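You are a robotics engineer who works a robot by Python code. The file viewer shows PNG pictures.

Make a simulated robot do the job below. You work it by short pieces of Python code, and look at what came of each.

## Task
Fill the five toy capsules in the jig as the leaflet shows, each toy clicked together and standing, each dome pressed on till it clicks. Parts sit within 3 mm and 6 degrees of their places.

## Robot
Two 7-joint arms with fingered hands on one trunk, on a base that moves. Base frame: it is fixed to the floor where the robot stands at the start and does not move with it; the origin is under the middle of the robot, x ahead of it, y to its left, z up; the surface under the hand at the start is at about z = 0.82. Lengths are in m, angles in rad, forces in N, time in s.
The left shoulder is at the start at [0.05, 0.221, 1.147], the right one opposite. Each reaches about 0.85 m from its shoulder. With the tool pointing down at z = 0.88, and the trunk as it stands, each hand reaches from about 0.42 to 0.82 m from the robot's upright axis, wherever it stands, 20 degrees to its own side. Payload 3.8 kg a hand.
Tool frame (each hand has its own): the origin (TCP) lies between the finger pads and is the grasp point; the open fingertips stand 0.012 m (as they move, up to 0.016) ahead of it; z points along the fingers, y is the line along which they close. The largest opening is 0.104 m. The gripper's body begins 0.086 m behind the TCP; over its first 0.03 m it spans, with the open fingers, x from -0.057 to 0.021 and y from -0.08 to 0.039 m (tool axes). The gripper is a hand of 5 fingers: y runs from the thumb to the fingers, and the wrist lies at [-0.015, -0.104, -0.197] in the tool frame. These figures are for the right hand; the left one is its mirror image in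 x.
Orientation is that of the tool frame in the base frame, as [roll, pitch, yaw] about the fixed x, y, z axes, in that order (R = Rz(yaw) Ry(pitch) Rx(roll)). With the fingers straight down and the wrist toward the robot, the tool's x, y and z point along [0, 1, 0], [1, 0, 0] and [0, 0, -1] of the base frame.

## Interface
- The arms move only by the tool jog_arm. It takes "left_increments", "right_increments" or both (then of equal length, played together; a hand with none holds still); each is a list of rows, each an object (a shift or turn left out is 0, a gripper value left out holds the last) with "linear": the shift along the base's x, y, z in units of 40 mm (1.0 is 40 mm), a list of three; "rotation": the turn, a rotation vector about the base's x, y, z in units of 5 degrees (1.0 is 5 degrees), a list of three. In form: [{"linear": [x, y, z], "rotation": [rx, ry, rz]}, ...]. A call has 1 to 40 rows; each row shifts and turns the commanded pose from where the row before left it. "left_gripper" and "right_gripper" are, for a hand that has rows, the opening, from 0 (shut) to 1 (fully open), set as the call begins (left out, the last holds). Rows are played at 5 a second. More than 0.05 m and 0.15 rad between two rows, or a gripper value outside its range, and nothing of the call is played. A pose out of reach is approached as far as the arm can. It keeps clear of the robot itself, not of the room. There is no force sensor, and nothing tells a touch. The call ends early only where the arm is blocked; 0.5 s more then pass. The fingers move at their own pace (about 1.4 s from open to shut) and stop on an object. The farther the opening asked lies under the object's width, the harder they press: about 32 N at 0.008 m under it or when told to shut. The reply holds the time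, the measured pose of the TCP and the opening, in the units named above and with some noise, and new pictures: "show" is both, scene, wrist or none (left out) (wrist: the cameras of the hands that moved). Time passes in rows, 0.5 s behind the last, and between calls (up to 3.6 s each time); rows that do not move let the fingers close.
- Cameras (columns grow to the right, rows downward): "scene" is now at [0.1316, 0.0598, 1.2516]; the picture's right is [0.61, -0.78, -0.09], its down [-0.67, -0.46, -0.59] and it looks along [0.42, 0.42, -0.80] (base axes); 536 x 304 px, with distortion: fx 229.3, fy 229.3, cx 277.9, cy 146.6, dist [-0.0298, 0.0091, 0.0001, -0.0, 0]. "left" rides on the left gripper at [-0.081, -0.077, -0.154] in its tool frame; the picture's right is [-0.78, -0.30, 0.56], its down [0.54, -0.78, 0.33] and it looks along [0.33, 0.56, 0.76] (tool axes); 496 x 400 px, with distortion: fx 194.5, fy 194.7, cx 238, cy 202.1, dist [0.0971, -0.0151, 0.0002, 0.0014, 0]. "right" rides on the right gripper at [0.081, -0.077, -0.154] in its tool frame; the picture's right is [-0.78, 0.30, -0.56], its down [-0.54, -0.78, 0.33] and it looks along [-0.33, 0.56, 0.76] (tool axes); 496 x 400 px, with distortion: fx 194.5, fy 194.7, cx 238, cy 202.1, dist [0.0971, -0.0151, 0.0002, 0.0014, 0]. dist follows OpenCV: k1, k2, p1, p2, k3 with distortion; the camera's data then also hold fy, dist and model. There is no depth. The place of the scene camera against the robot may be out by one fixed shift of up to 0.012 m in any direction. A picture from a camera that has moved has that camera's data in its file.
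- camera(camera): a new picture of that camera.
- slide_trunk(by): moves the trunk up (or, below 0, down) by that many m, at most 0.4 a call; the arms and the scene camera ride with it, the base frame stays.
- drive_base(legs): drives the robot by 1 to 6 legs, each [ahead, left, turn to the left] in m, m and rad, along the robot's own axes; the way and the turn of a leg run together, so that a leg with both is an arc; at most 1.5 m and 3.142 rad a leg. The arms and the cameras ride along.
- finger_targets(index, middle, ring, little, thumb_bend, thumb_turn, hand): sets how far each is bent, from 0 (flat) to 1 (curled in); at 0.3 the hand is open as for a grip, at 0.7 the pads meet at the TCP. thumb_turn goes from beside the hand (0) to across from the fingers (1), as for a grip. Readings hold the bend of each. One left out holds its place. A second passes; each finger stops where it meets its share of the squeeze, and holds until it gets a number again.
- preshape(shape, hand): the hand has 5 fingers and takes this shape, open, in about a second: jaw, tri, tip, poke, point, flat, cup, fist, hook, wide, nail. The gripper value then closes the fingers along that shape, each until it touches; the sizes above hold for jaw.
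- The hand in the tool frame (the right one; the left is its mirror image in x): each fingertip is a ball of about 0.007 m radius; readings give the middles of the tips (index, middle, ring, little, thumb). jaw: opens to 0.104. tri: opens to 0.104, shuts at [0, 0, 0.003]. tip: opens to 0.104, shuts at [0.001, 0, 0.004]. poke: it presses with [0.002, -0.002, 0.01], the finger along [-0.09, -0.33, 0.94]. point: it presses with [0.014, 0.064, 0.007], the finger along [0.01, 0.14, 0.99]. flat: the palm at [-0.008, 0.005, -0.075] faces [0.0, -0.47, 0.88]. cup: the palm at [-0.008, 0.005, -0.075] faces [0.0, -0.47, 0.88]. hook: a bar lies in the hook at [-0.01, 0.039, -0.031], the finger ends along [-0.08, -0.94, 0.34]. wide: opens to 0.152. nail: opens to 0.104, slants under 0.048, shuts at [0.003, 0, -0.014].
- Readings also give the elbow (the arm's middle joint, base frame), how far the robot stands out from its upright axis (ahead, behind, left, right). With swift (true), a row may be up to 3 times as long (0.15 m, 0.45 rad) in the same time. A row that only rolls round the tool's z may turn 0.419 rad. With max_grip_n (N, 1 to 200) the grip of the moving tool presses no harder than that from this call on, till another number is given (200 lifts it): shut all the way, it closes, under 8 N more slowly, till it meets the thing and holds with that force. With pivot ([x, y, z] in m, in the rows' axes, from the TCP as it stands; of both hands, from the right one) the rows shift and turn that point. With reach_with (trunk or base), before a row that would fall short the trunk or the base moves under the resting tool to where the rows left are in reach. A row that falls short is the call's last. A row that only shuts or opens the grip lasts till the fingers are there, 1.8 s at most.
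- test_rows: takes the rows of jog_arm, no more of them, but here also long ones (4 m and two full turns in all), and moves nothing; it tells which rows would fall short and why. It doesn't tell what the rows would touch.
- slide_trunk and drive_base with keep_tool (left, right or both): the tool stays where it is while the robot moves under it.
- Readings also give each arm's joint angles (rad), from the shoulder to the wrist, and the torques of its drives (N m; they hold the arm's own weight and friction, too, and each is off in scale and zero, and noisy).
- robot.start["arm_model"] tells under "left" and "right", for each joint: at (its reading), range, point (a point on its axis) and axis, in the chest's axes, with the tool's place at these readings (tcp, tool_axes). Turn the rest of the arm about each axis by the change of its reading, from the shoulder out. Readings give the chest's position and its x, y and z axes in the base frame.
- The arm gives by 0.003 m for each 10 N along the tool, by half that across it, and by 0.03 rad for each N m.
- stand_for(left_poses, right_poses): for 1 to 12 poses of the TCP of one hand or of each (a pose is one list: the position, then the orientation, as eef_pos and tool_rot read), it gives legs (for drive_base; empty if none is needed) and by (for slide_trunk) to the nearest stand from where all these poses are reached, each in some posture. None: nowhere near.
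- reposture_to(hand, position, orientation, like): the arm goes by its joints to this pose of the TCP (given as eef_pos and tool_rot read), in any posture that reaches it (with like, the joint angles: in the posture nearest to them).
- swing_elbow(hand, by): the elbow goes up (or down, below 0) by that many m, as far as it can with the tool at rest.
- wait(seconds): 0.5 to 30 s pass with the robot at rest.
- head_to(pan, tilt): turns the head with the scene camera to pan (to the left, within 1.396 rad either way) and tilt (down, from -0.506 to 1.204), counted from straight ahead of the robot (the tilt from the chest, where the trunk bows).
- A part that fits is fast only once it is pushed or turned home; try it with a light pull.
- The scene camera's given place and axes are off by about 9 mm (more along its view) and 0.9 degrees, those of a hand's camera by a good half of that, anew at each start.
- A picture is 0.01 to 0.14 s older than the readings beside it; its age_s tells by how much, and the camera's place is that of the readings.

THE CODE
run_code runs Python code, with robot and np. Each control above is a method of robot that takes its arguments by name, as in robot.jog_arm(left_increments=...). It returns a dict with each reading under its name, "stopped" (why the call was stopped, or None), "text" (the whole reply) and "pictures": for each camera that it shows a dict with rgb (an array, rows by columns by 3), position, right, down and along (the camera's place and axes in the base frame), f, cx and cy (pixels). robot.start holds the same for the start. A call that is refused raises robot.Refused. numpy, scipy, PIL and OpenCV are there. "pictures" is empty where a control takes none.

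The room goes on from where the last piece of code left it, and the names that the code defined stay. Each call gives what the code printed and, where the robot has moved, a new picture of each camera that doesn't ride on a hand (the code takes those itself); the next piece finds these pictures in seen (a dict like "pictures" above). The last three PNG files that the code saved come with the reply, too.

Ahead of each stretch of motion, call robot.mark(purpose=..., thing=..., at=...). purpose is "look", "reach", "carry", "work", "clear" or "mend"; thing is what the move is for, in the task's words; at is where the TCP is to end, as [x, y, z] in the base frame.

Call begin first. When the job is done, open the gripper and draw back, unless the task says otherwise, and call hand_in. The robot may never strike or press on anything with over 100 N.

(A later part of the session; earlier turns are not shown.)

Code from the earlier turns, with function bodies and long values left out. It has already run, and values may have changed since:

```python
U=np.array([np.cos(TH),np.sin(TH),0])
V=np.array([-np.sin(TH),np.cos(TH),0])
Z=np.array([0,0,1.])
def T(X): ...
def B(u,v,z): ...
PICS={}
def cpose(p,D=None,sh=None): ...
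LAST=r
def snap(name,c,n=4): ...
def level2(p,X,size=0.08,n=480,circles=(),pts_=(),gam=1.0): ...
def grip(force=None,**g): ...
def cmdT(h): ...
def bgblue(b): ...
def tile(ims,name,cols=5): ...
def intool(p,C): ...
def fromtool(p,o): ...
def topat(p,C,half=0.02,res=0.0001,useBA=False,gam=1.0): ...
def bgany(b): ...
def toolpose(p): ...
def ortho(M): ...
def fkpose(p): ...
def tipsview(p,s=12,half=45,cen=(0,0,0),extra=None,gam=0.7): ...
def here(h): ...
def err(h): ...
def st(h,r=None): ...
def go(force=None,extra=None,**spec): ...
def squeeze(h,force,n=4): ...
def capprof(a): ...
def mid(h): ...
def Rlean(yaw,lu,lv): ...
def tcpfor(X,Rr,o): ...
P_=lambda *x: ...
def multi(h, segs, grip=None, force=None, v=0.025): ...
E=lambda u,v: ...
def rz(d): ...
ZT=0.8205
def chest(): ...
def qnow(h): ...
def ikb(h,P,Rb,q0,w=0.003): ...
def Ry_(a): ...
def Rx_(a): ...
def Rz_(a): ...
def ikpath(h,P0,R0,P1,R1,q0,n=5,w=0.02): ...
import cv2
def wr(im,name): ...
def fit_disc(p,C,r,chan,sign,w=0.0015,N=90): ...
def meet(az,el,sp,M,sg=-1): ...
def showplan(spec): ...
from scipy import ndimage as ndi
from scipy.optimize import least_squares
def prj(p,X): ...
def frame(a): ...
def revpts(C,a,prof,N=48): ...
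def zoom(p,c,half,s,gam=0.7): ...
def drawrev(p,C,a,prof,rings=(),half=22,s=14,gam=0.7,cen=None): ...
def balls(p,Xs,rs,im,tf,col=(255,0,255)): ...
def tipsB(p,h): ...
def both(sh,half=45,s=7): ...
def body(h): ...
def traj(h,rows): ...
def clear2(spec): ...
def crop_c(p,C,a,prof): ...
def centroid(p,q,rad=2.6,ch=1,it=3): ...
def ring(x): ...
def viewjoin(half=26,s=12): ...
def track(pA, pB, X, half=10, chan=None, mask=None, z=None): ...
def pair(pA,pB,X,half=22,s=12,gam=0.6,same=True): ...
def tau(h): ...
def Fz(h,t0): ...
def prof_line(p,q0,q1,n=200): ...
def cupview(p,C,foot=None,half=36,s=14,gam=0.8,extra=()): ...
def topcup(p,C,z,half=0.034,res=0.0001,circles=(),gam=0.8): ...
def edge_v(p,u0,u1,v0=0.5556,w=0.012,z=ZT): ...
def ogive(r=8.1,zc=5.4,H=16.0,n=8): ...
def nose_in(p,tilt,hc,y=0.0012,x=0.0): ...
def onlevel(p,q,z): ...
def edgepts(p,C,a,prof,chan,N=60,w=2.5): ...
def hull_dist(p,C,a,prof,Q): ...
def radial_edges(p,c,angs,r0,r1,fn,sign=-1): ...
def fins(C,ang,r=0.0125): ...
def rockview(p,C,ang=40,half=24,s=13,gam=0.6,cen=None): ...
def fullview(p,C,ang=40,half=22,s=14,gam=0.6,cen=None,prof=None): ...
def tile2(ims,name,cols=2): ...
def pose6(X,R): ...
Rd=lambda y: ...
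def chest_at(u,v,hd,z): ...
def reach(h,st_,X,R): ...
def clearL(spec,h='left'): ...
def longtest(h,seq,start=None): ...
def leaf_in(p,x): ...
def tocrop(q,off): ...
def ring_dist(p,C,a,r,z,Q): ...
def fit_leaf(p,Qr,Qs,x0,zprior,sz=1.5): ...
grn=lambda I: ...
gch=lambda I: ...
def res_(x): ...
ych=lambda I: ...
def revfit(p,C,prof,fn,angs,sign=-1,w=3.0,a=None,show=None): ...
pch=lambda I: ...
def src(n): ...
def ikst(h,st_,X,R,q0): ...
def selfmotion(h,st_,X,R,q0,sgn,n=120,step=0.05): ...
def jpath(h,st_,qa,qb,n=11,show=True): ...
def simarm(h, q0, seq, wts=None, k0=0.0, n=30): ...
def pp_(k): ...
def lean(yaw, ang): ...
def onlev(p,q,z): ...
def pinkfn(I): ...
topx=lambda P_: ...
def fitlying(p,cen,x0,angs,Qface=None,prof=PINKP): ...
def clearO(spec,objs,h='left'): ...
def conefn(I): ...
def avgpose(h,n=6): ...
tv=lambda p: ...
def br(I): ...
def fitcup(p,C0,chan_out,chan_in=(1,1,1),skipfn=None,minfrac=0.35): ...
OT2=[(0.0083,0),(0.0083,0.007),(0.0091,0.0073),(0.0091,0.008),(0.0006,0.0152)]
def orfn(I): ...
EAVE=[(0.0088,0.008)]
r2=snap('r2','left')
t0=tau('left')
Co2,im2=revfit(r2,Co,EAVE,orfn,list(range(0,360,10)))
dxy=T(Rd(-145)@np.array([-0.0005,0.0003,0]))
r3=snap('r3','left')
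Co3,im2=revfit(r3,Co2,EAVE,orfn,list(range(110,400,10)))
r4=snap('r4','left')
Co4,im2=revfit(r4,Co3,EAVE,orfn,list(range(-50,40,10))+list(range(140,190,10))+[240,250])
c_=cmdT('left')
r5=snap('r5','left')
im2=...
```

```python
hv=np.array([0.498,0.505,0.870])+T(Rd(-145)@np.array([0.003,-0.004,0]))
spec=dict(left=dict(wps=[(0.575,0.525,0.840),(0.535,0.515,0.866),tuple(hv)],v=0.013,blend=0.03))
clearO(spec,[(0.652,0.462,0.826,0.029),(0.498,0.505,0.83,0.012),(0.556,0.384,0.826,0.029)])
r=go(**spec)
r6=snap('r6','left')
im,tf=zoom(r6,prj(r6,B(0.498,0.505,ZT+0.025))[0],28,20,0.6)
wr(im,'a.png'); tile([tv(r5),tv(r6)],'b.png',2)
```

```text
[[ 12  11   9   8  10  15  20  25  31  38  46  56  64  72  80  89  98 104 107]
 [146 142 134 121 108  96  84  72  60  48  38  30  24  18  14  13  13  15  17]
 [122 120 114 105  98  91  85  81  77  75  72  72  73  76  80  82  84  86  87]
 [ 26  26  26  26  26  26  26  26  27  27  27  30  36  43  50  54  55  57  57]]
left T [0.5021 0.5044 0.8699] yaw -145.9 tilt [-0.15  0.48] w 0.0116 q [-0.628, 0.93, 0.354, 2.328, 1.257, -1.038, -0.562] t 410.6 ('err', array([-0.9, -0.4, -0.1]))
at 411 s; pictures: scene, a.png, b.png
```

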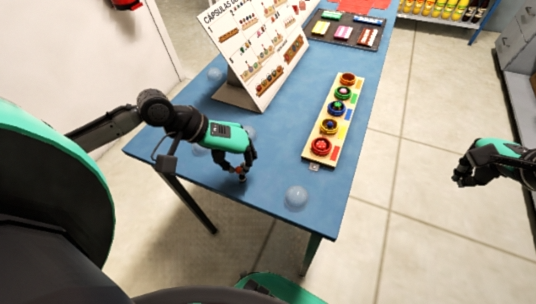

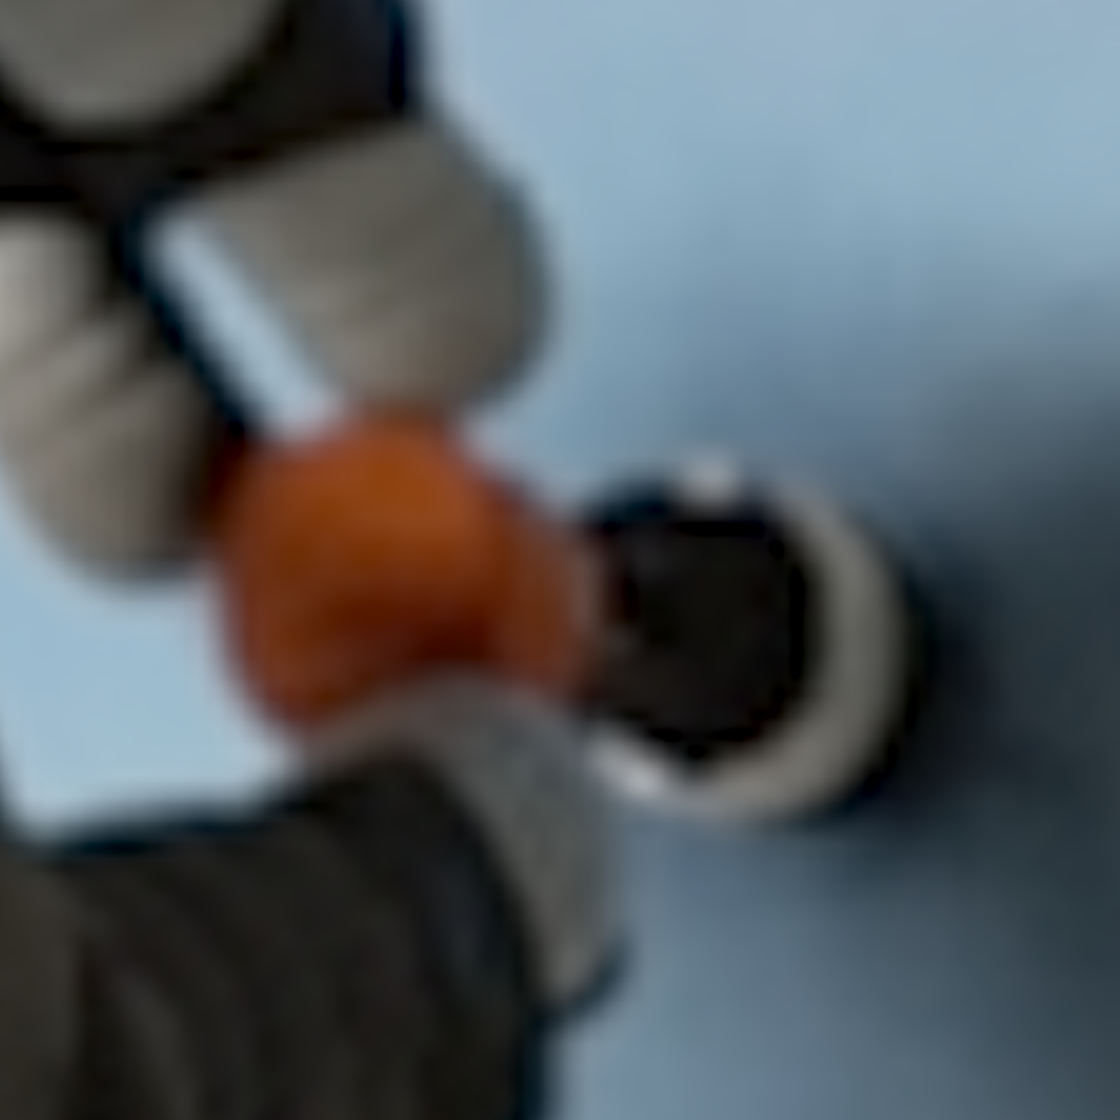

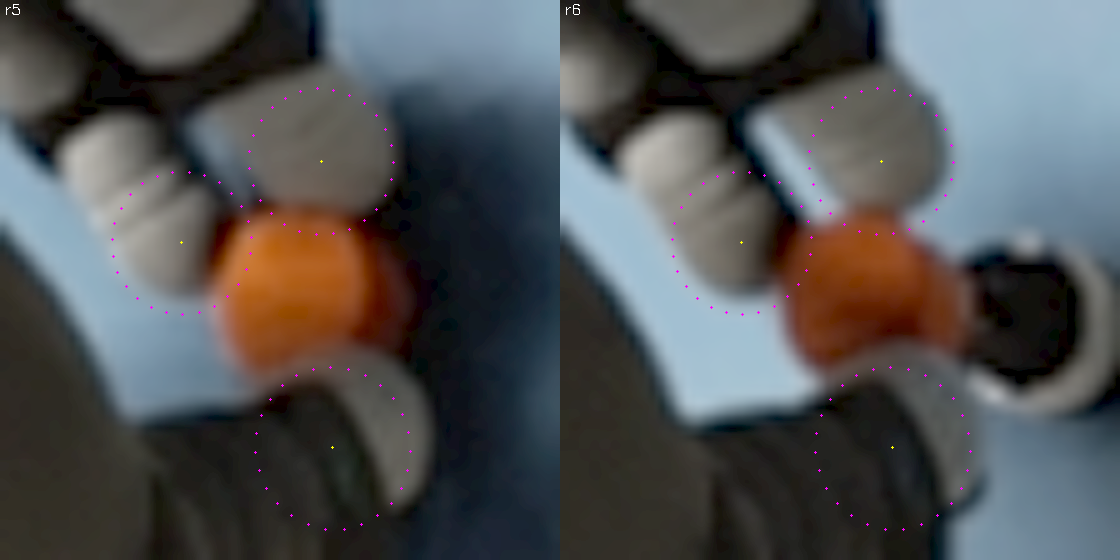

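```python
def ringfit(p,C,rings,near=70,w=2.2):
    # rings: (r,z,sign) ; edges on the camera-near side, brightness
    o=cpose(p)[0]; az=np.arctan2(*(o-C)[[1,0]]); Qs=[]
    for it in range(3):
        Qs=[]
        for r_,z_,sg,half in rings:
            th=az+np.radians(np.linspace(-half,half,21)); D=np.c_[np.cos(th),np.sin(th),0*th]; rs=r_+np.linspace(-w,w,61)*1e-3
            P_=C+Z*z_+D[:,None]*rs[None,:,None]; q=prj(p,P_.reshape(-1,3))
            I=ndi.map_coordinates(p['rgb'].mean(2),[q[:,1],q[:,0]],order=3).reshape(len(th),-1)
            g=sg*np.gradient(ndi.gaussian_filter1d(I,3,axis=1,mode='nearest'),axis=1); e=rs[g.argmax(1)]
            Qs.append(C+Z*z_+D*e[:,None])
        f=lambda x:np.concatenate([(np.linalg.norm((Q-C)[:,:2]-x[:2]*1e-3,axis=1)-rg[0])*1e3 for Q,rg in zip(Qs,rings)])
        s=least_squares(f,[0.,0.],loss='soft_l1',f_scale=0.3); C=C+np.r_[s.x*1e-3,0]
    print(p['name'],T(C),[round(float(np.median(x)),2) for x in np.split(s.fun,len(rings))],s.fun.std().round(2))
    return C,Qs
RG=[(0.0081,0.0102,1,75),(0.0093,0.0035,-1,60)]
ims=[]
TW=[(0.009,0),(0.0093,0.0035),(0.0092,0.009),(0.0076,0.014)]
for k in ['L5','L57','pr4','pl10']:
    p=PICS[k]; C_,Q_=ringfit(p,B(0.5,0.506,ZT),RG)
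    ims.append(level2(p,C_+Z*0.008,size=0.035,n=460,gam=0.55,circles=[(C_+Z*0.014,0.0076),(C_,0.009),(C_+Z*0.014,0.0023),(C_+Z*0.018,0.0023,(0,255,0))],pts_=list(np.concatenate(Q_)[::3])))
Ctw,Q_=ringfit(r6,B(0.498,0.505,ZT),RG); Ctw,Q_=ringfit(r6,Ctw,RG); C_=Ctw
ims.append(level2(r6,C_+Z*0.008,size=0.035,n=460,gam=0.4,circles=[(C_+Z*0.014,0.0076),(C_,0.009),(C_+Z*0.014,0.0023),(C_+Z*0.018,0.0023,(0,255,0))],pts_=list(np.concatenate(Q_)[::3])))
Cb6,im=revfit(r6,fromtool(r6,np.array([-0.0006,-0.0008,0.0125])),[(0.0083,0),(0.0083,0.007),(0.0088,0.008)],lambda I:I[...,0]-0.5*I[...,2],list(range(-50,35,8))+list(range(135,195,8)))
ims.append(cv2.resize(im,(460,460)))
ims.append(cv2.resize(drawrev(r6,fromtool(r6,np.array([-0.0006,-0.0008,0.0125])),Z,OT2,rings=[OT2[0],OT2[3]],half=16,s=20,gam=0.5),(460,460)))
ims.append(cv2.resize(drawrev(r4,Co4,Z,OT2,rings=[OT2[0],OT2[3]],half=16,s=20,gam=0.5),(460,460)))
tile(ims,'a.png',4)
```

```text
L5 [0.4998 0.5042 0.8205] [0.29, -0.15] 0.34
L57 [0.498  0.5024 0.8205] [0.15, -0.19] 0.37
pr4 [0.5005 0.5033 0.8205] [0.31, -0.23] 0.31
pl10 [0.4973 0.5031 0.8205] [0.74, -0.31] 0.49
r6 [0.4988 0.5051 0.8205] [0.31, -0.27] 0.29
r6 [0.4988 0.5051 0.8205] [0.29, -0.24] 0.29
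revfit [0.5039 0.5058 0.8574] tool [-0.     -0.0022  0.0125] rms 1.18 dil [0.1]
at 411 s; pictures: a.png
```

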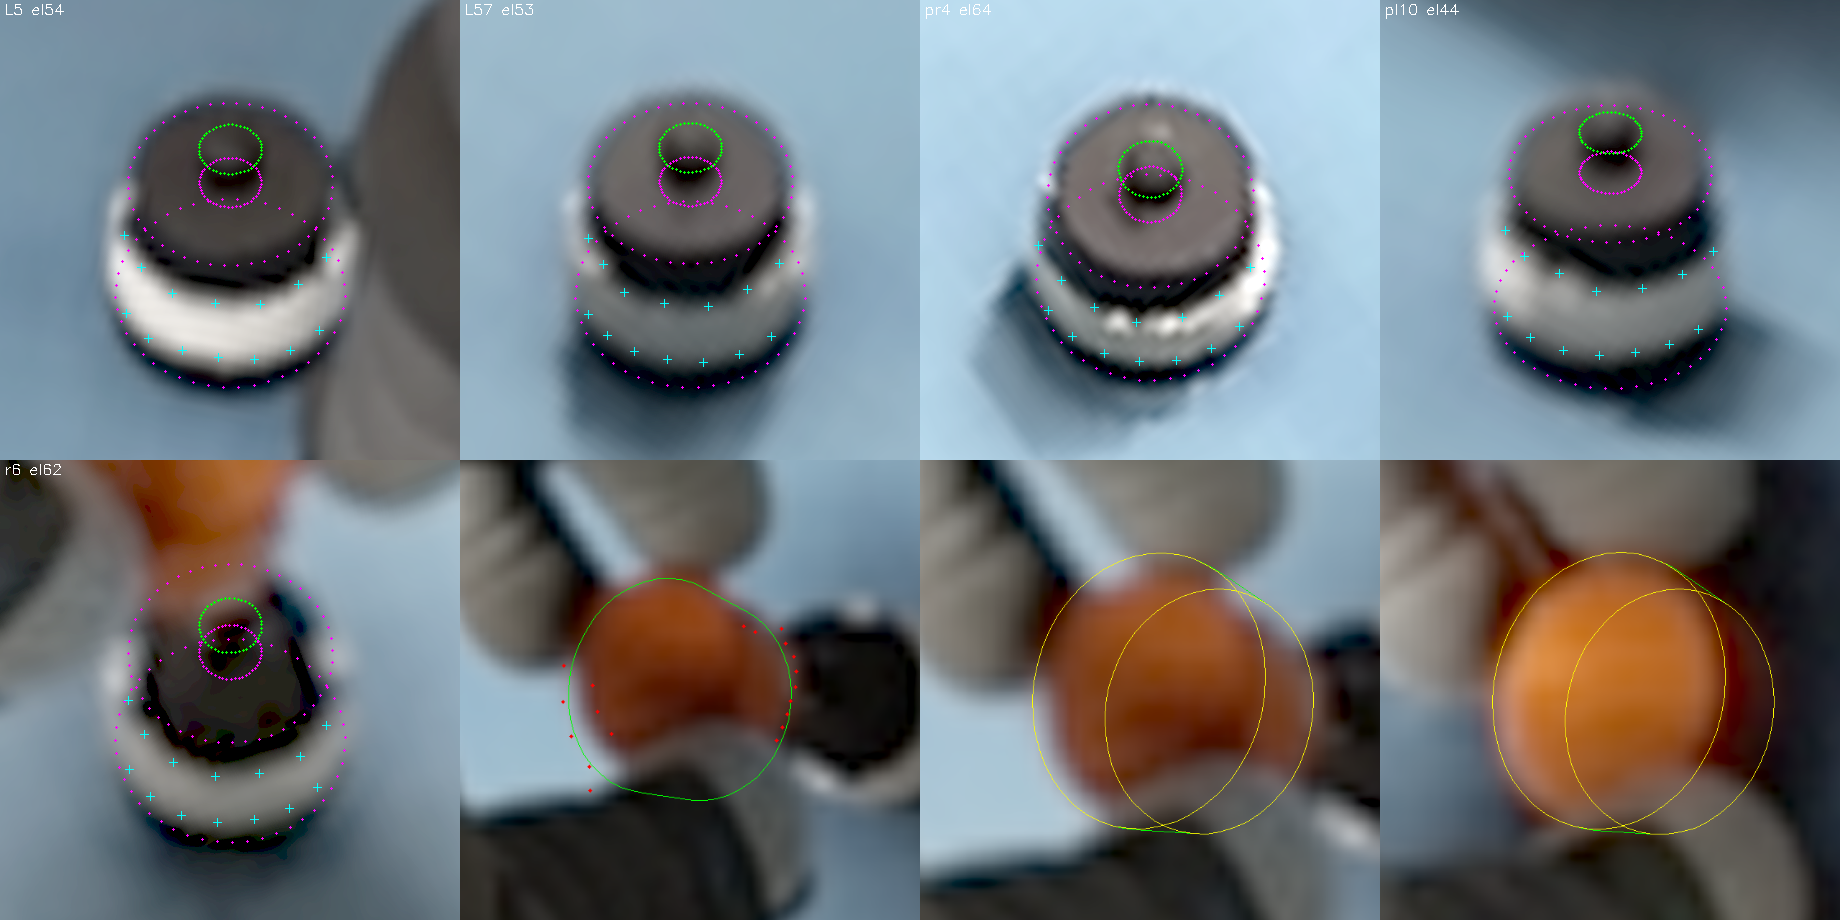

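```python
oc=np.array([-0.0008,-0.0010,0.0127]); Ctt=Ctw+Z*0.0146
d=T(Ctt-fromtool(r6,oc)); print(d)
c_=cmdT('left'); w1=c_+[d[0],d[1],-0.007]; w2=c_+[d[0],d[1],d[2]+0.007]
r=go(left=dict(wps=[tuple(w1),tuple(w2)],v=0.005,blend=0.008))
r7=snap('r7','left')
RG2=[(0.0081,0.0102,1,25),(0.0093,0.0035,-1,45)]
C7,Q_=ringfit(r7,Ctw,RG2); Pk=fromtool(r7,oc); print('tower - top',T(C7+Z*0.0146-Pk)*1000)
for nm,X,hf in [('d4',B(0.354,0.502,ZT+0.004),30),('d1',B(0.556,0.384,ZT+0.004),30),('band',Ctw+Z*0.006+0.008*(0.97*V+0.24*U),4)]:
    print(nm,track(r6,r7,X,half=hf))
im=level2(r7,C7+Z*0.012,size=0.04,n=900,gam=0.45,circles=[(C7+Z*0.0146,0.0076),(C7,0.009),(Pk,0.0083,(0,255,0))],pts_=list(np.concatenate(Q_)[::3]))
im0=level2(r6,Ctw+Z*0.012,size=0.04,n=900,gam=0.45,circles=[(Ctw+Z*0.0146,0.0076),(Ctw,0.009)])
tile2([im0,im],'a.png',2)
```

```text
[-0.0037 -0.0007 -0.0221]
left T [0.4972 0.5045 0.8547] yaw -146.0 tilt [-0.09  0.45] w 0.0111 q [-0.609, 0.93, 0.291, 2.3, 1.223, -1.002, -0.565] t 412.2 ('err', array([-2.1,  0.3, -0.2]))
r7 [0.4979 0.505  0.8205] [0.43, -0.36] 0.4
tower - top [ 0.2796 -0.7675 -6.8737]
d4 (array([-1.52, -0.29]), np.float64(0.01))
d1 (array([-7.88, 16.26]), np.float64(0.05))
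band (array([-1.19, -0.13]), np.float64(0.06))
at 412 s; pictures: scene, a.png
```

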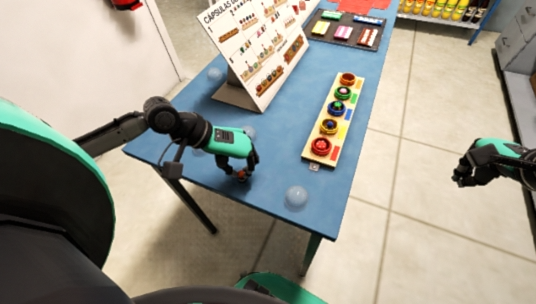

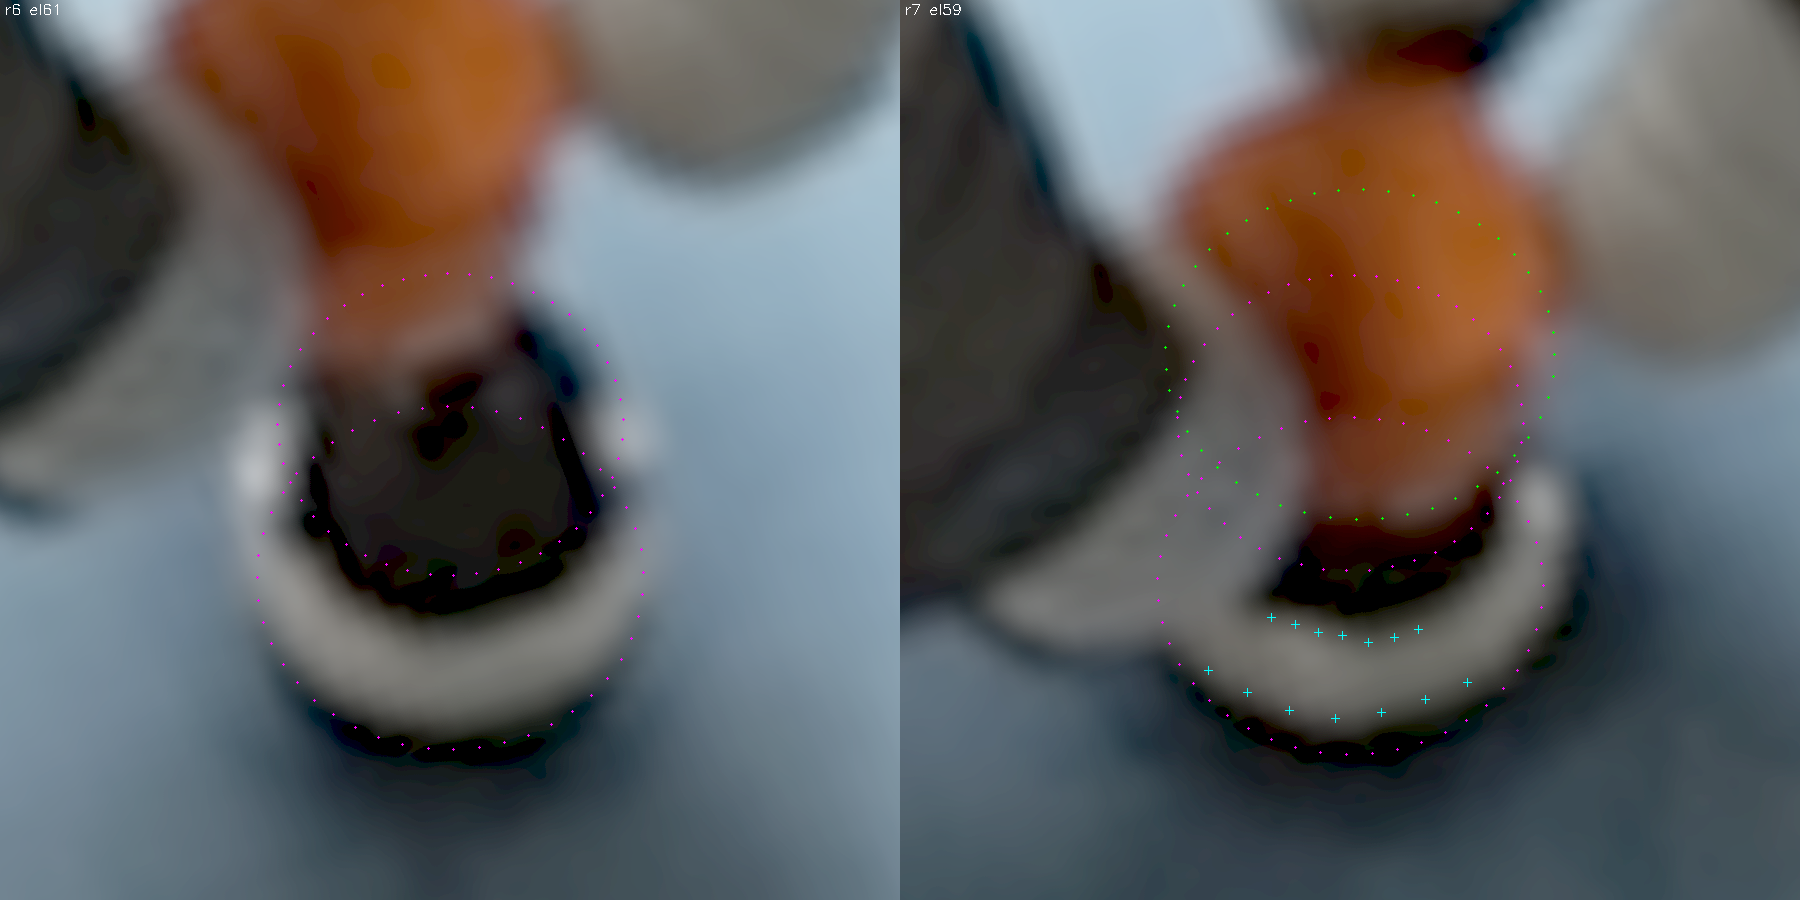

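```python
robot.mark(purpose='work',thing='lighthouse top on the tower',at=list(B(0.498,0.505,0.849)))
c_=cmdT('left'); t0=tau('left')
r=go(left=dict(wps=[tuple(c_+[0,-0.0007,-0.0005]),tuple(c_+[0,-0.0007,-0.0060])],v=0.0013,blend=0.001))
r8=snap('r8','left'); print(Fz('left',t0),LAST['left_fingertips'])
C8,Q_=ringfit(r8,C7,RG2); Pk=fromtool(r8,oc); print('tower - top',T(C8+Z*0.0146-Pk)*1000)
print('d4',track(r7,r8,B(0.354,0.502,ZT+0.004),half=30),'band',track(r7,r8,C7+Z*0.006+0.008*(0.97*V+0.24*U),half=4))
tile([tv(r7),tv(r8),cv2.resize(level2(r8,C8+Z*0.012,size=0.04,n=900,gam=0.45,circles=[(C8+Z*0.0146,0.0076),(C8,0.009),(Pk,0.0083,(0,255,0))]),(560,560))],'a.png',3)
```

```text
left T [0.4993 0.5037 0.8492] yaw -146.0 tilt [-0.11  0.44] w 0.0103 q [-0.599, 0.93, 0.271, 2.285, 1.22, -0.991, -0.574] t 414.0 ('err', array([-0. ,  0.2,  0.3]))
2.1 [[-0.009, 0.0089, 0.0039], [0.0083, 0.0095, 0.0037], [0.0239, -0.0071, -0.0572], [0.0362, -0.0074, -0.0645], [-0.0006, -0.0167, 0.0032]]
r8 [0.4998 0.5043 0.8205] [0.45, -0.43] 0.5
tower - top [ 0.1524 -0.761  -1.4072]
d4 (array([1.52, 0.86]), np.float64(0.0)) band (array([ 1.49, -0.49]), np.float64(0.1))
at 414 s; pictures: scene, a.png
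```

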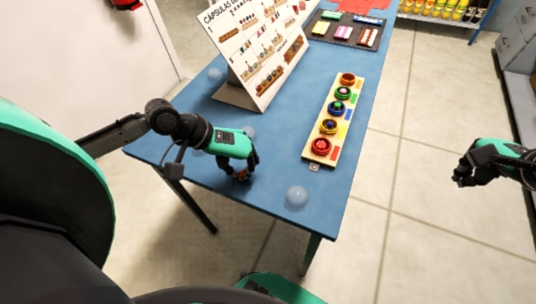

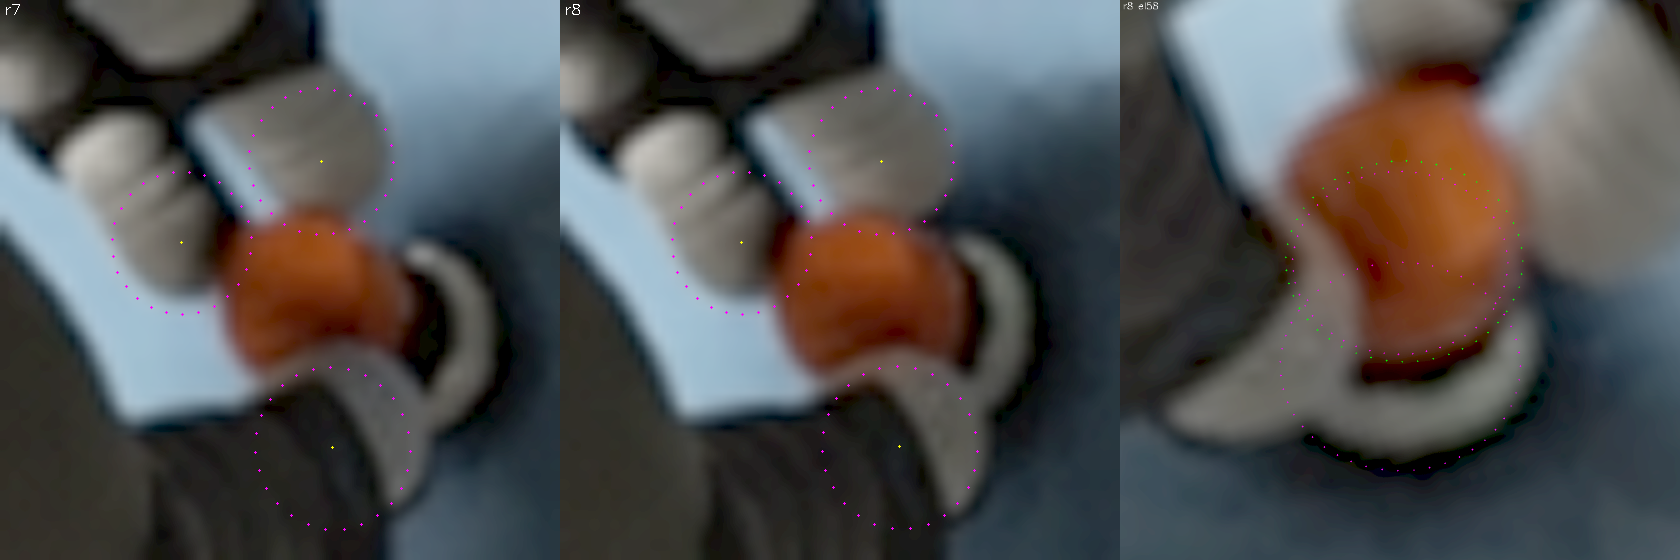

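```python
r=grip(left=0.22)
c_=cmdT('left')
r=go(left=dict(wps=[(c_[0],c_[1],0.8625)],v=0.007))
r9=snap('r9','left')
C9,Q_=ringfit(r9,C8,RG2)
Cr,im=revfit(r9,C9+Z*0.0163,EAVE,orfn,list(range(-150,-20,10))+list(range(130,210,10)))
print('roof - tower',T(Cr-C9)*1000)
tile([im,tv(r9),cv2.resize(level2(r9,C9+Z*0.014,size=0.04,n=900,gam=0.5,circles=[(C9+Z*0.0146,0.0076),(C9,0.009),(C9+Z*0.0243,0.009,(0,255,0))],pts_=[C9+Z*0.0315]),(560,560))],'a.png',3)
```

```text
left T [0.4986 0.5025 0.8487] yaw -145.9 tilt [-0.26  0.38] w 0.0216 q [-0.599, 0.93, 0.271, 2.285, 1.22, -0.991, -0.576] t 415.2 ('err', array([-0.7, -0.9, -0.2]))
   tips [[-0.0094, 0.0176, 0.0041], [0.0095, 0.0178, 0.0034], [-0.0003, -0.0202, 0.0032]]
left T [0.4988 0.5029 0.8636] yaw -146.0 tilt [-0.16  0.32] w 0.022 q [-0.611, 0.934, 0.312, 2.314, 1.236, -1.018, -0.557] t 416.1 ('err', array([-0.5, -0.6,  1.1]))
r9 [0.4988 0.5019 0.8205] [0.22, -0.22] 0.24
revfit [0.499  0.5023 0.8368] tool [0.0007 0.0002 0.0268] rms 0.15 dil [-0.32]
roof - tower [ 0.1383  0.4328 16.3   ]
at 416 s; pictures: scene, a.png
```

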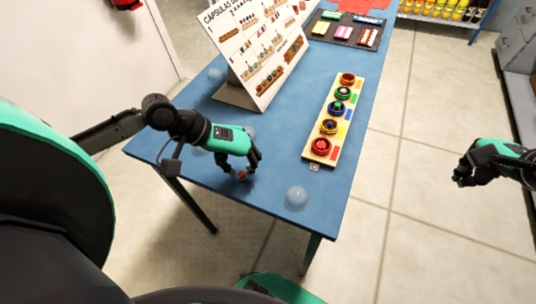

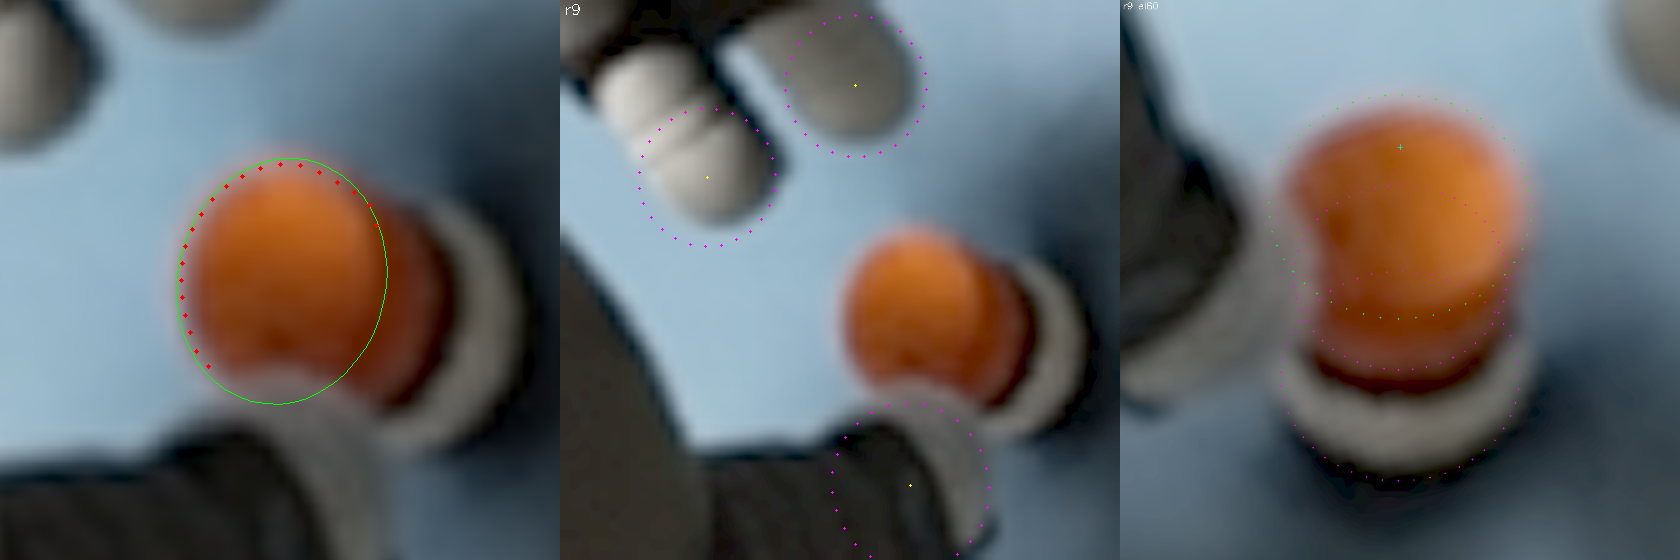

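```python
c_=cmdT('left'); dxy=T(Rd(-145)@np.array([0.0008,-0.0007,0]))
r=grip(force=25,left=0.02); t0=tau('left')
r=go(left=dict(wps=[tuple(c_+dxy+[0,0,-0.001]),(c_[0]+dxy[0],c_[1]+dxy[1],0.8525)],v=0.0025,blend=0.001))
ra=snap('ra','left'); print(Fz('left',t0),LAST['left_fingertips'])
Ca_,Q_=ringfit(ra,C9,RG2); print(intool(ra,Ca_))
tile([tv(r9),tv(ra),cv2.resize(level2(ra,Ca_+Z*0.014,size=0.04,n=900,gam=0.5,circles=[(Ca_+Z*0.0146,0.0076),(Ca_,0.009),(Ca_+Z*0.0243,0.009,(0,255,0))],pts_=[Ca_+Z*0.0315]),(560,560))],'a.png',3)
```

```text
left T [0.4989 0.503  0.8632] yaw -146.0 tilt [-0.13  0.37] w 0.001 q [-0.611, 0.934, 0.312, 2.313, 1.236, -1.018, -0.557] t 417.4 ('err', array([-0.4, -0.5,  0.7]))
   tips [[-0.0095, 0.0078, 0.0032], [0.0089, 0.0084, 0.0043], [-0.0001, -0.0085, 0.0033]]
left T [0.5011 0.5031 0.8556] yaw -146.0 tilt [-0.09  0.26] w 0.002 q [-0.604, 0.932, 0.293, 2.295, 1.23, -1.002, -0.572] t 418.9 ('err', array([ 0.7, -0.2,  3.1]))
5.9 [[-0.0095, 0.0078, 0.0032], [0.0088, 0.0075, 0.0031], [0.025, -0.0066, -0.055], [0.0359, -0.0069, -0.0624], [-0.0001, -0.0085, 0.0033]]
ra [0.501  0.5045 0.8205] [0.41, -0.41] 0.47
[-0.0011 -0.0007  0.0351]
at 419 s; pictures: scene, a.png
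```

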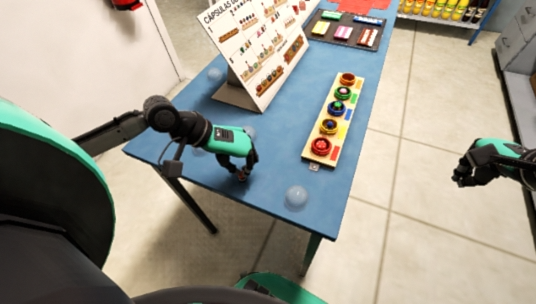

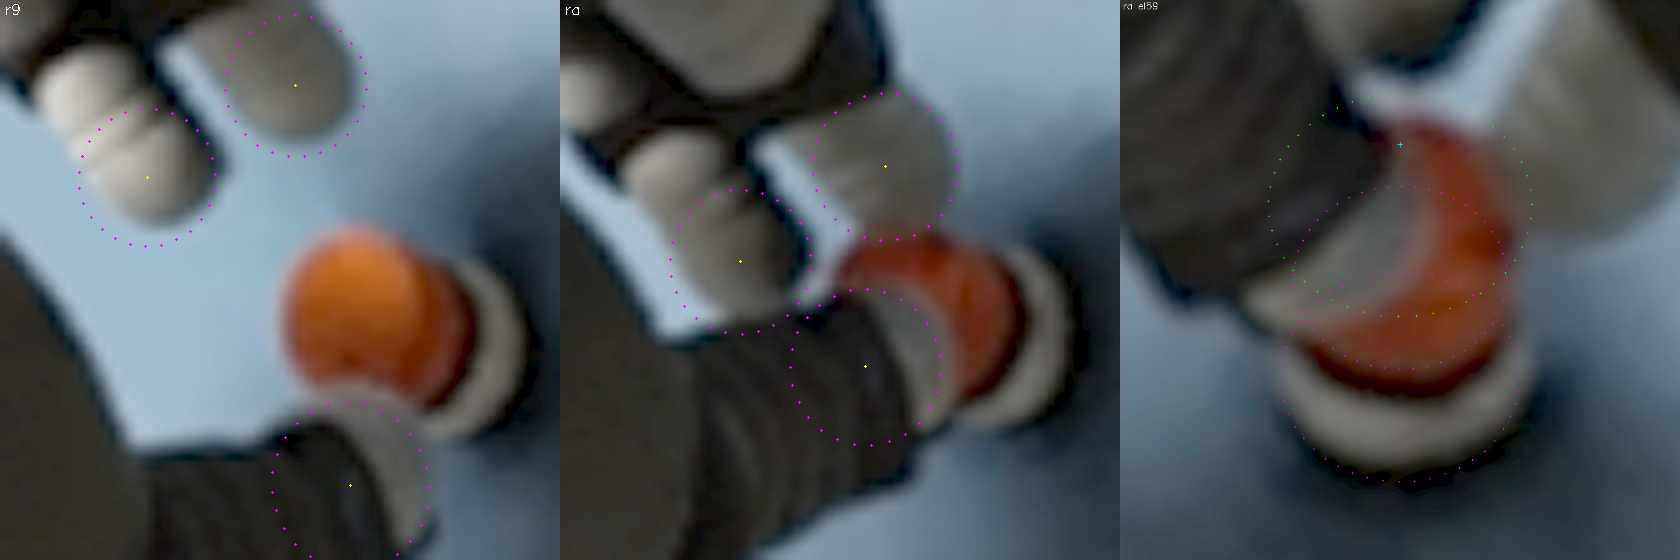

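```python
c_=cmdT('left')
r=go(left=dict(wps=[tuple(c_+[0,0,-0.0048])],v=0.0018))
rb=snap('rb','left'); print(Fz('left',t0),LAST['left_fingertips'])
Cb_,Q_=ringfit(rb,Ca_,RG2); print(intool(rb,Cb_))
tile([tv(ra),tv(rb),cv2.resize(level2(rb,Cb_+Z*0.014,size=0.04,n=900,gam=0.5,circles=[(Cb_+Z*0.0146,0.0076),(Cb_,0.009),(Cb_+Z*0.0243,0.009,(0,255,0))],pts_=[Cb_+Z*0.0315]),(560,560))],'a.png',3)
```

```text
left T [0.4997 0.5017 0.8541] yaw -146.0 tilt [-0.08  0.09] w 0.0039 q [-0.6, 0.932, 0.283, 2.29, 1.225, -0.997, -0.572] t 420.3 ('err', array([-0.6, -1.5,  6.4]))
9.6 [[-0.0094, 0.0089, 0.0025], [0.0091, 0.0092, 0.0046], [0.025, -0.0066, -0.055], [0.0359, -0.0069, -0.0624], [-0.0001, -0.0085, 0.0033]]
rb [0.4991 0.5025 0.8205] [0.33, -0.46] 0.42
[-0.0009  0.0001  0.0336]
at 420 s; pictures: scene, a.png
```

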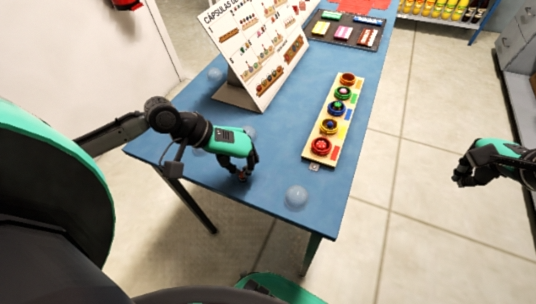

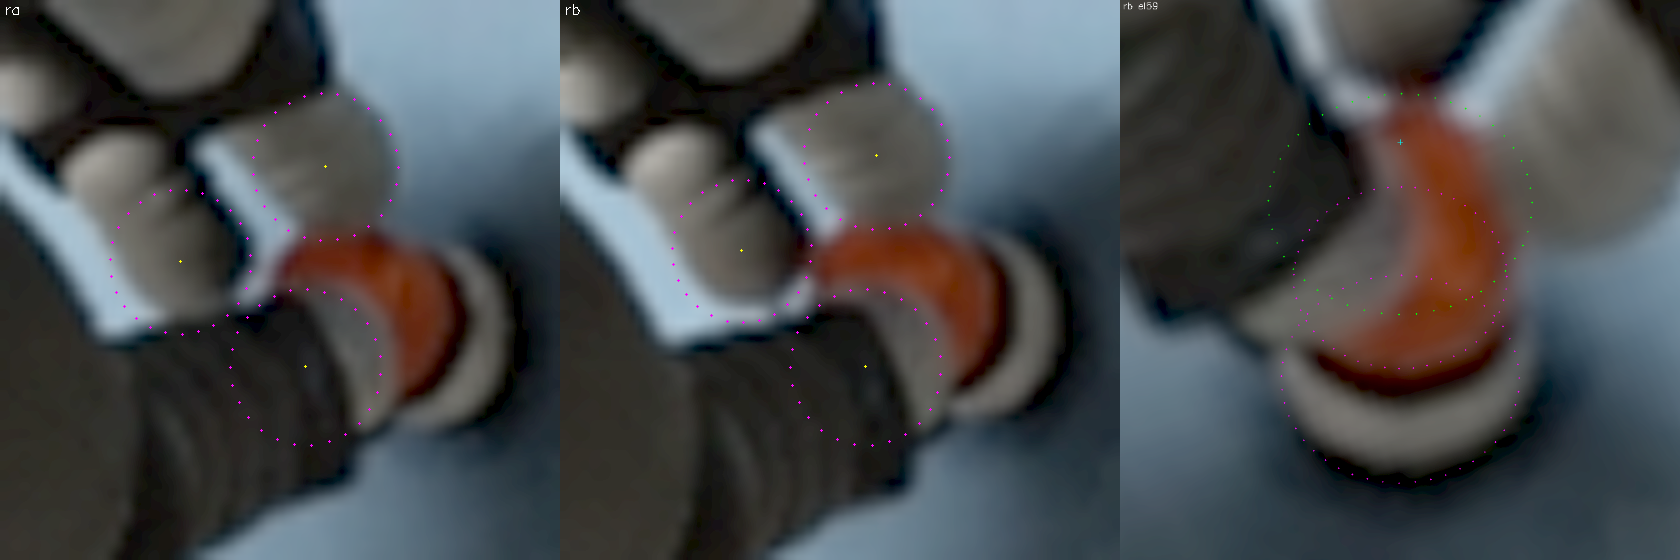

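```python
c_=cmdT('left')
r=go(left=dict(wps=[tuple(c_+[0,0,-0.0026])],v=0.0015))
rc=snap('rc','left'); print(Fz('left',t0),LAST['left_fingertips'])
Cc_,Q_=ringfit(rc,Cb_,RG2); print(intool(rc,Cc_))
robot.mark(purpose='reach',thing='lighthouse toy',at=list(B(0.499,0.503,0.847)))
r=go(left=dict(wps=[(c_[0],c_[1],0.8575)],v=0.005))
r=grip(left=0.25)
rd=snap('rd','left')
Cd,Q_=ringfit(rd,Cc_,RG2)
Cr,im=revfit(rd,Cd+Z*0.0146,EAVE,orfn,list(range(-150,-20,10))+list(range(110,210,10)))
print('roof - tower',T(Cr-Cd)*1000)
lv=lambda p,C_:cv2.resize(level2(p,C_+Z*0.014,size=0.04,n=900,gam=0.5,circles=[(C_+Z*0.0146,0.0076),(C_,0.009),(C_+Z*0.0243,0.009,(0,255,0))],pts_=[C_+Z*0.0315]),(560,560))
tile([tv(rc),lv(r9,C9),lv(rd,Cd)],'a.png',3)
```

```text
left T [0.5008 0.5014 0.8527] yaw -146.0 tilt [-0.18 -0.06] w 0.0039 q [-0.602, 0.93, 0.283, 2.288, 1.225, -0.991, -0.578] t 421.4 ('err', array([ 0.4, -1.8,  7.6]))
14.1 [[-0.0087, 0.0077, 0.0033], [0.0091, 0.0092, 0.0046], [0.0247, -0.006, -0.0613], [0.0358, -0.0074, -0.0665], [0.0004, -0.0079, 0.0015]]
rc [0.4986 0.5019 0.8205] [0.3, -0.36] 0.36
[-0.0015  0.0012  0.0322]
left T [0.4994 0.5022 0.8579] yaw -145.9 tilt [-0.09  0.38] w 0.0029 q [-0.606, 0.934, 0.3, 2.3, 1.236, -1.009, -0.567] t 423.2 ('err', array([-1. , -1. ,  0.4]))
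left T [0.4995 0.5022 0.8576] yaw -145.9 tilt [-0.09  0.38] w 0.0272 q [-0.606, 0.934, 0.298, 2.299, 1.234, -1.009, -0.569] t 425.1 ('err', array([-0.9, -1.1,  0.1]))
   tips [[-0.0078, 0.0201, 0.0042], [0.0076, 0.0197, 0.0037], [0.0002, -0.0206, 0.003]]
rd [0.4975 0.499  0.8205] [0.5, -0.46] 0.5
revfit [0.4972 0.4984 0.8351] tool [0.002  0.004  0.0225] rms 0.18 dil [-0.35]
roof - tower [-0.3066 -0.6236 14.6   ]
at 425 s; pictures: scene, a.png
```

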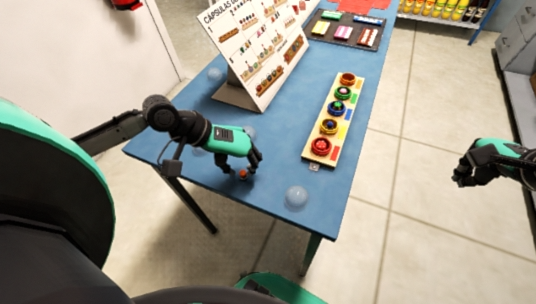

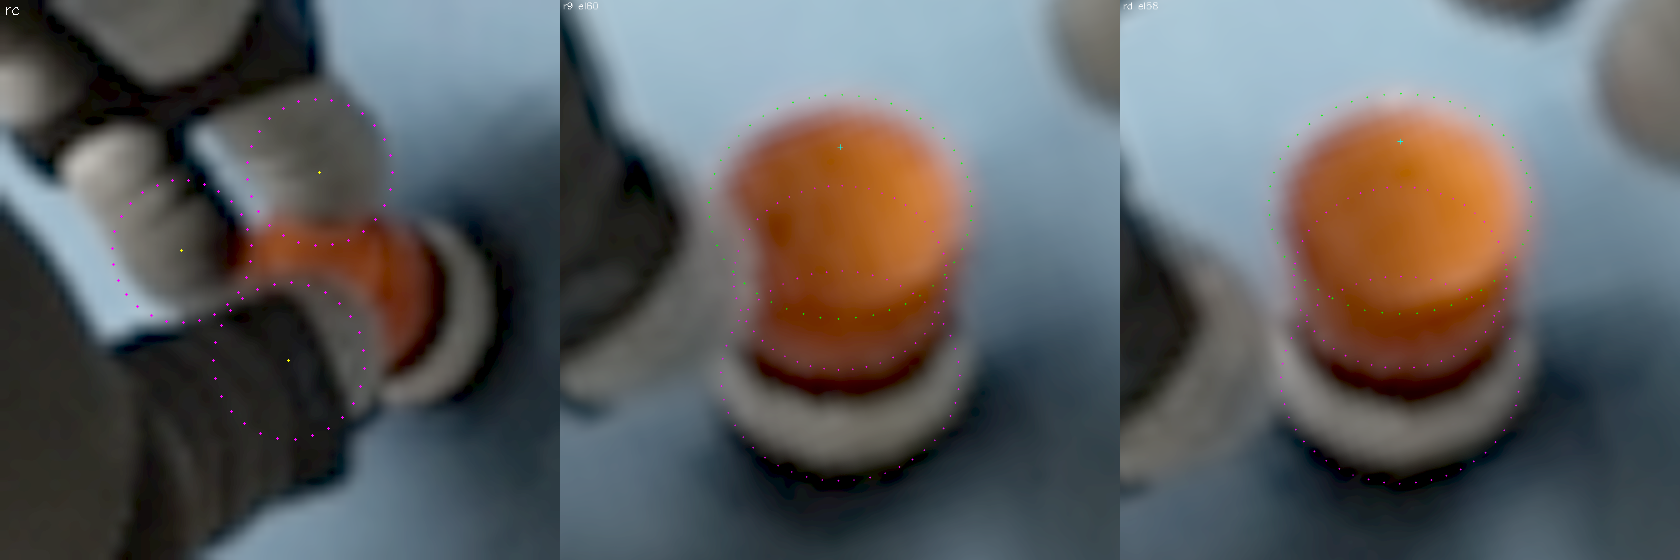

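```python
o=intool(rd,Cr); c_=cmdT('left'); dxy=T(Rd(-145)@np.array([o[0]+0.0003,o[1]-0.0010,0]))
r=go(left=dict(wps=[tuple(c_+dxy+[0,0,-0.002]),(c_[0]+dxy[0],c_[1]+dxy[1],0.8485)],v=0.004,blend=0.003))
re=snap('re','left')
Cre,im=revfit(re,Cd+Z*0.0155,EAVE,orfn,list(range(-150,-20,10))+list(range(110,210,10)))
Ce,Q_=ringfit(re,Cd,RG2); print(intool(re,Ce))
tile([im,tv(re),tv(r3)],'a.png',3)
```

```text
left T [0.4984 0.4996 0.8489] yaw -146.0 tilt [-0.12  0.34] w 0.0272 q [-0.578, 0.939, 0.253, 2.271, 1.222, -0.988, -0.572] t 426.2 ('err', array([-0.8,  0.1,  0.4]))
revfit [0.4978 0.5007 0.836 ] tool [-0.0011 -0.0001  0.0129] rms 0.2 dil [-0.37]
re [0.4979 0.5005 0.8205] [0.45, -0.43] 0.45
[-0.0008 -0.0001  0.0284]
at 426 s; pictures: scene, a.png
```

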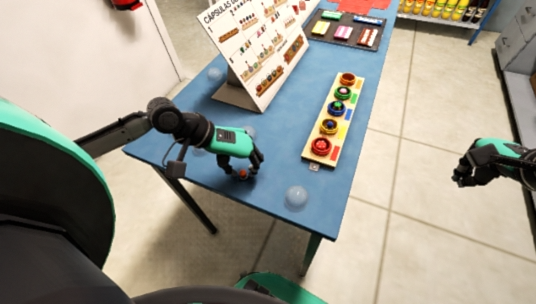

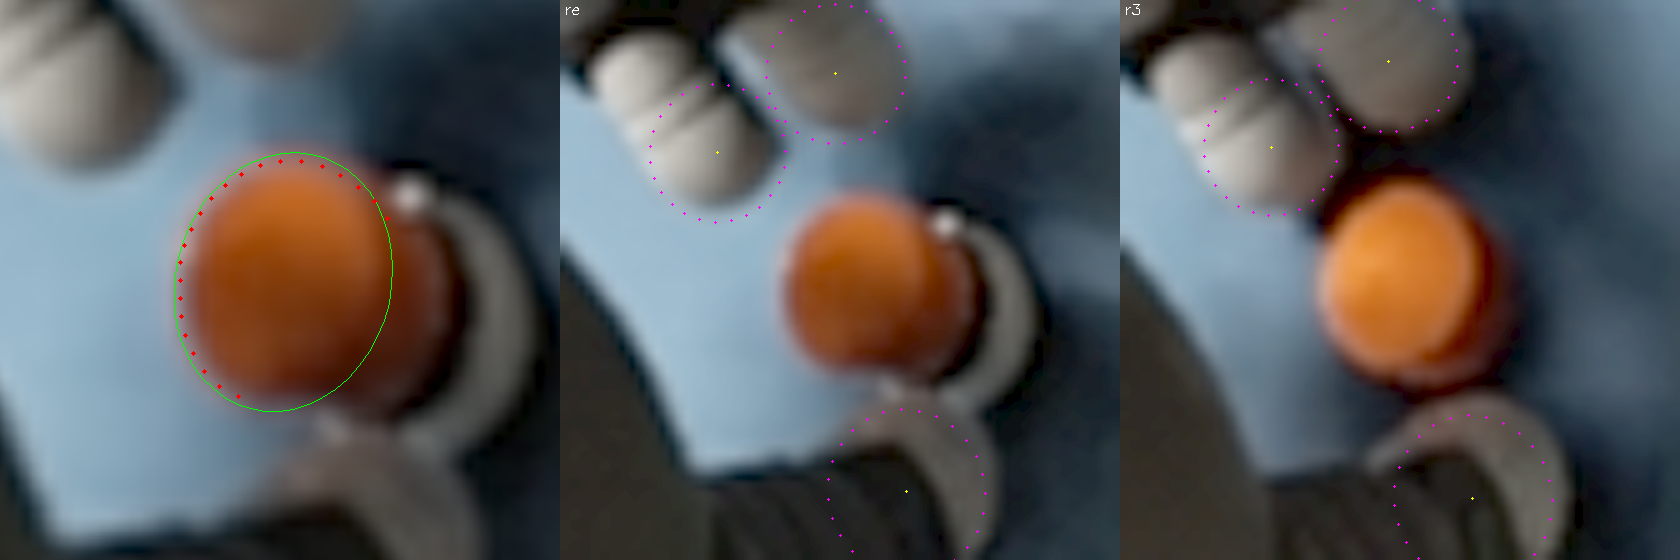

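```python
c_=cmdT('left'); dxy=T(Rd(-145)@np.array([-0.0008,-0.0008,0]))
r=go(left=dict(wps=[tuple(c_+dxy+[0,0,-0.0006])],v=0.002))
r=grip(force=2,left=0.0)
rf=snap('rf','left')
robot.mark(purpose='work',thing='lighthouse toy',at=list(B(0.499,0.50,0.858)))
c_=cmdT('left')
r=go(left=dict(wps=[tuple(c_+[0,0,0.010])],v=0.004))
rg=snap('rg','left')
tile([tv(re),tv(rf),tv(rg)],'a.png',3)
```

```text
left T [0.4994 0.4998 0.8489] yaw -145.9 tilt [-0.14  0.44] w 0.0272 q [-0.586, 0.934, 0.258, 2.274, 1.222, -0.988, -0.576] t 426.8 ('err', array([-0. , -0.9,  1. ]))
left T [0.4995 0.4997 0.8492] yaw -145.9 tilt [-0.12  0.42] w 0.0106 q [-0.586, 0.935, 0.26, 2.274, 1.222, -0.988, -0.576] t 428.2 ('err', array([ 0.1, -1. ,  1.3]))
   tips [[-0.0087, 0.0097, 0.0034], [0.0072, 0.0106, 0.004], [0.0, -0.0158, 0.0018]]
left T [0.4981 0.5018 0.8572] yaw -146.0 tilt [-0.22  0.42] w 0.0105 q [-0.595, 0.937, 0.29, 2.295, 1.232, -1.007, -0.562] t 429.3 ('err', array([-1.2,  1.1, -0.7]))
at 429 s; pictures: scene, a.png
```

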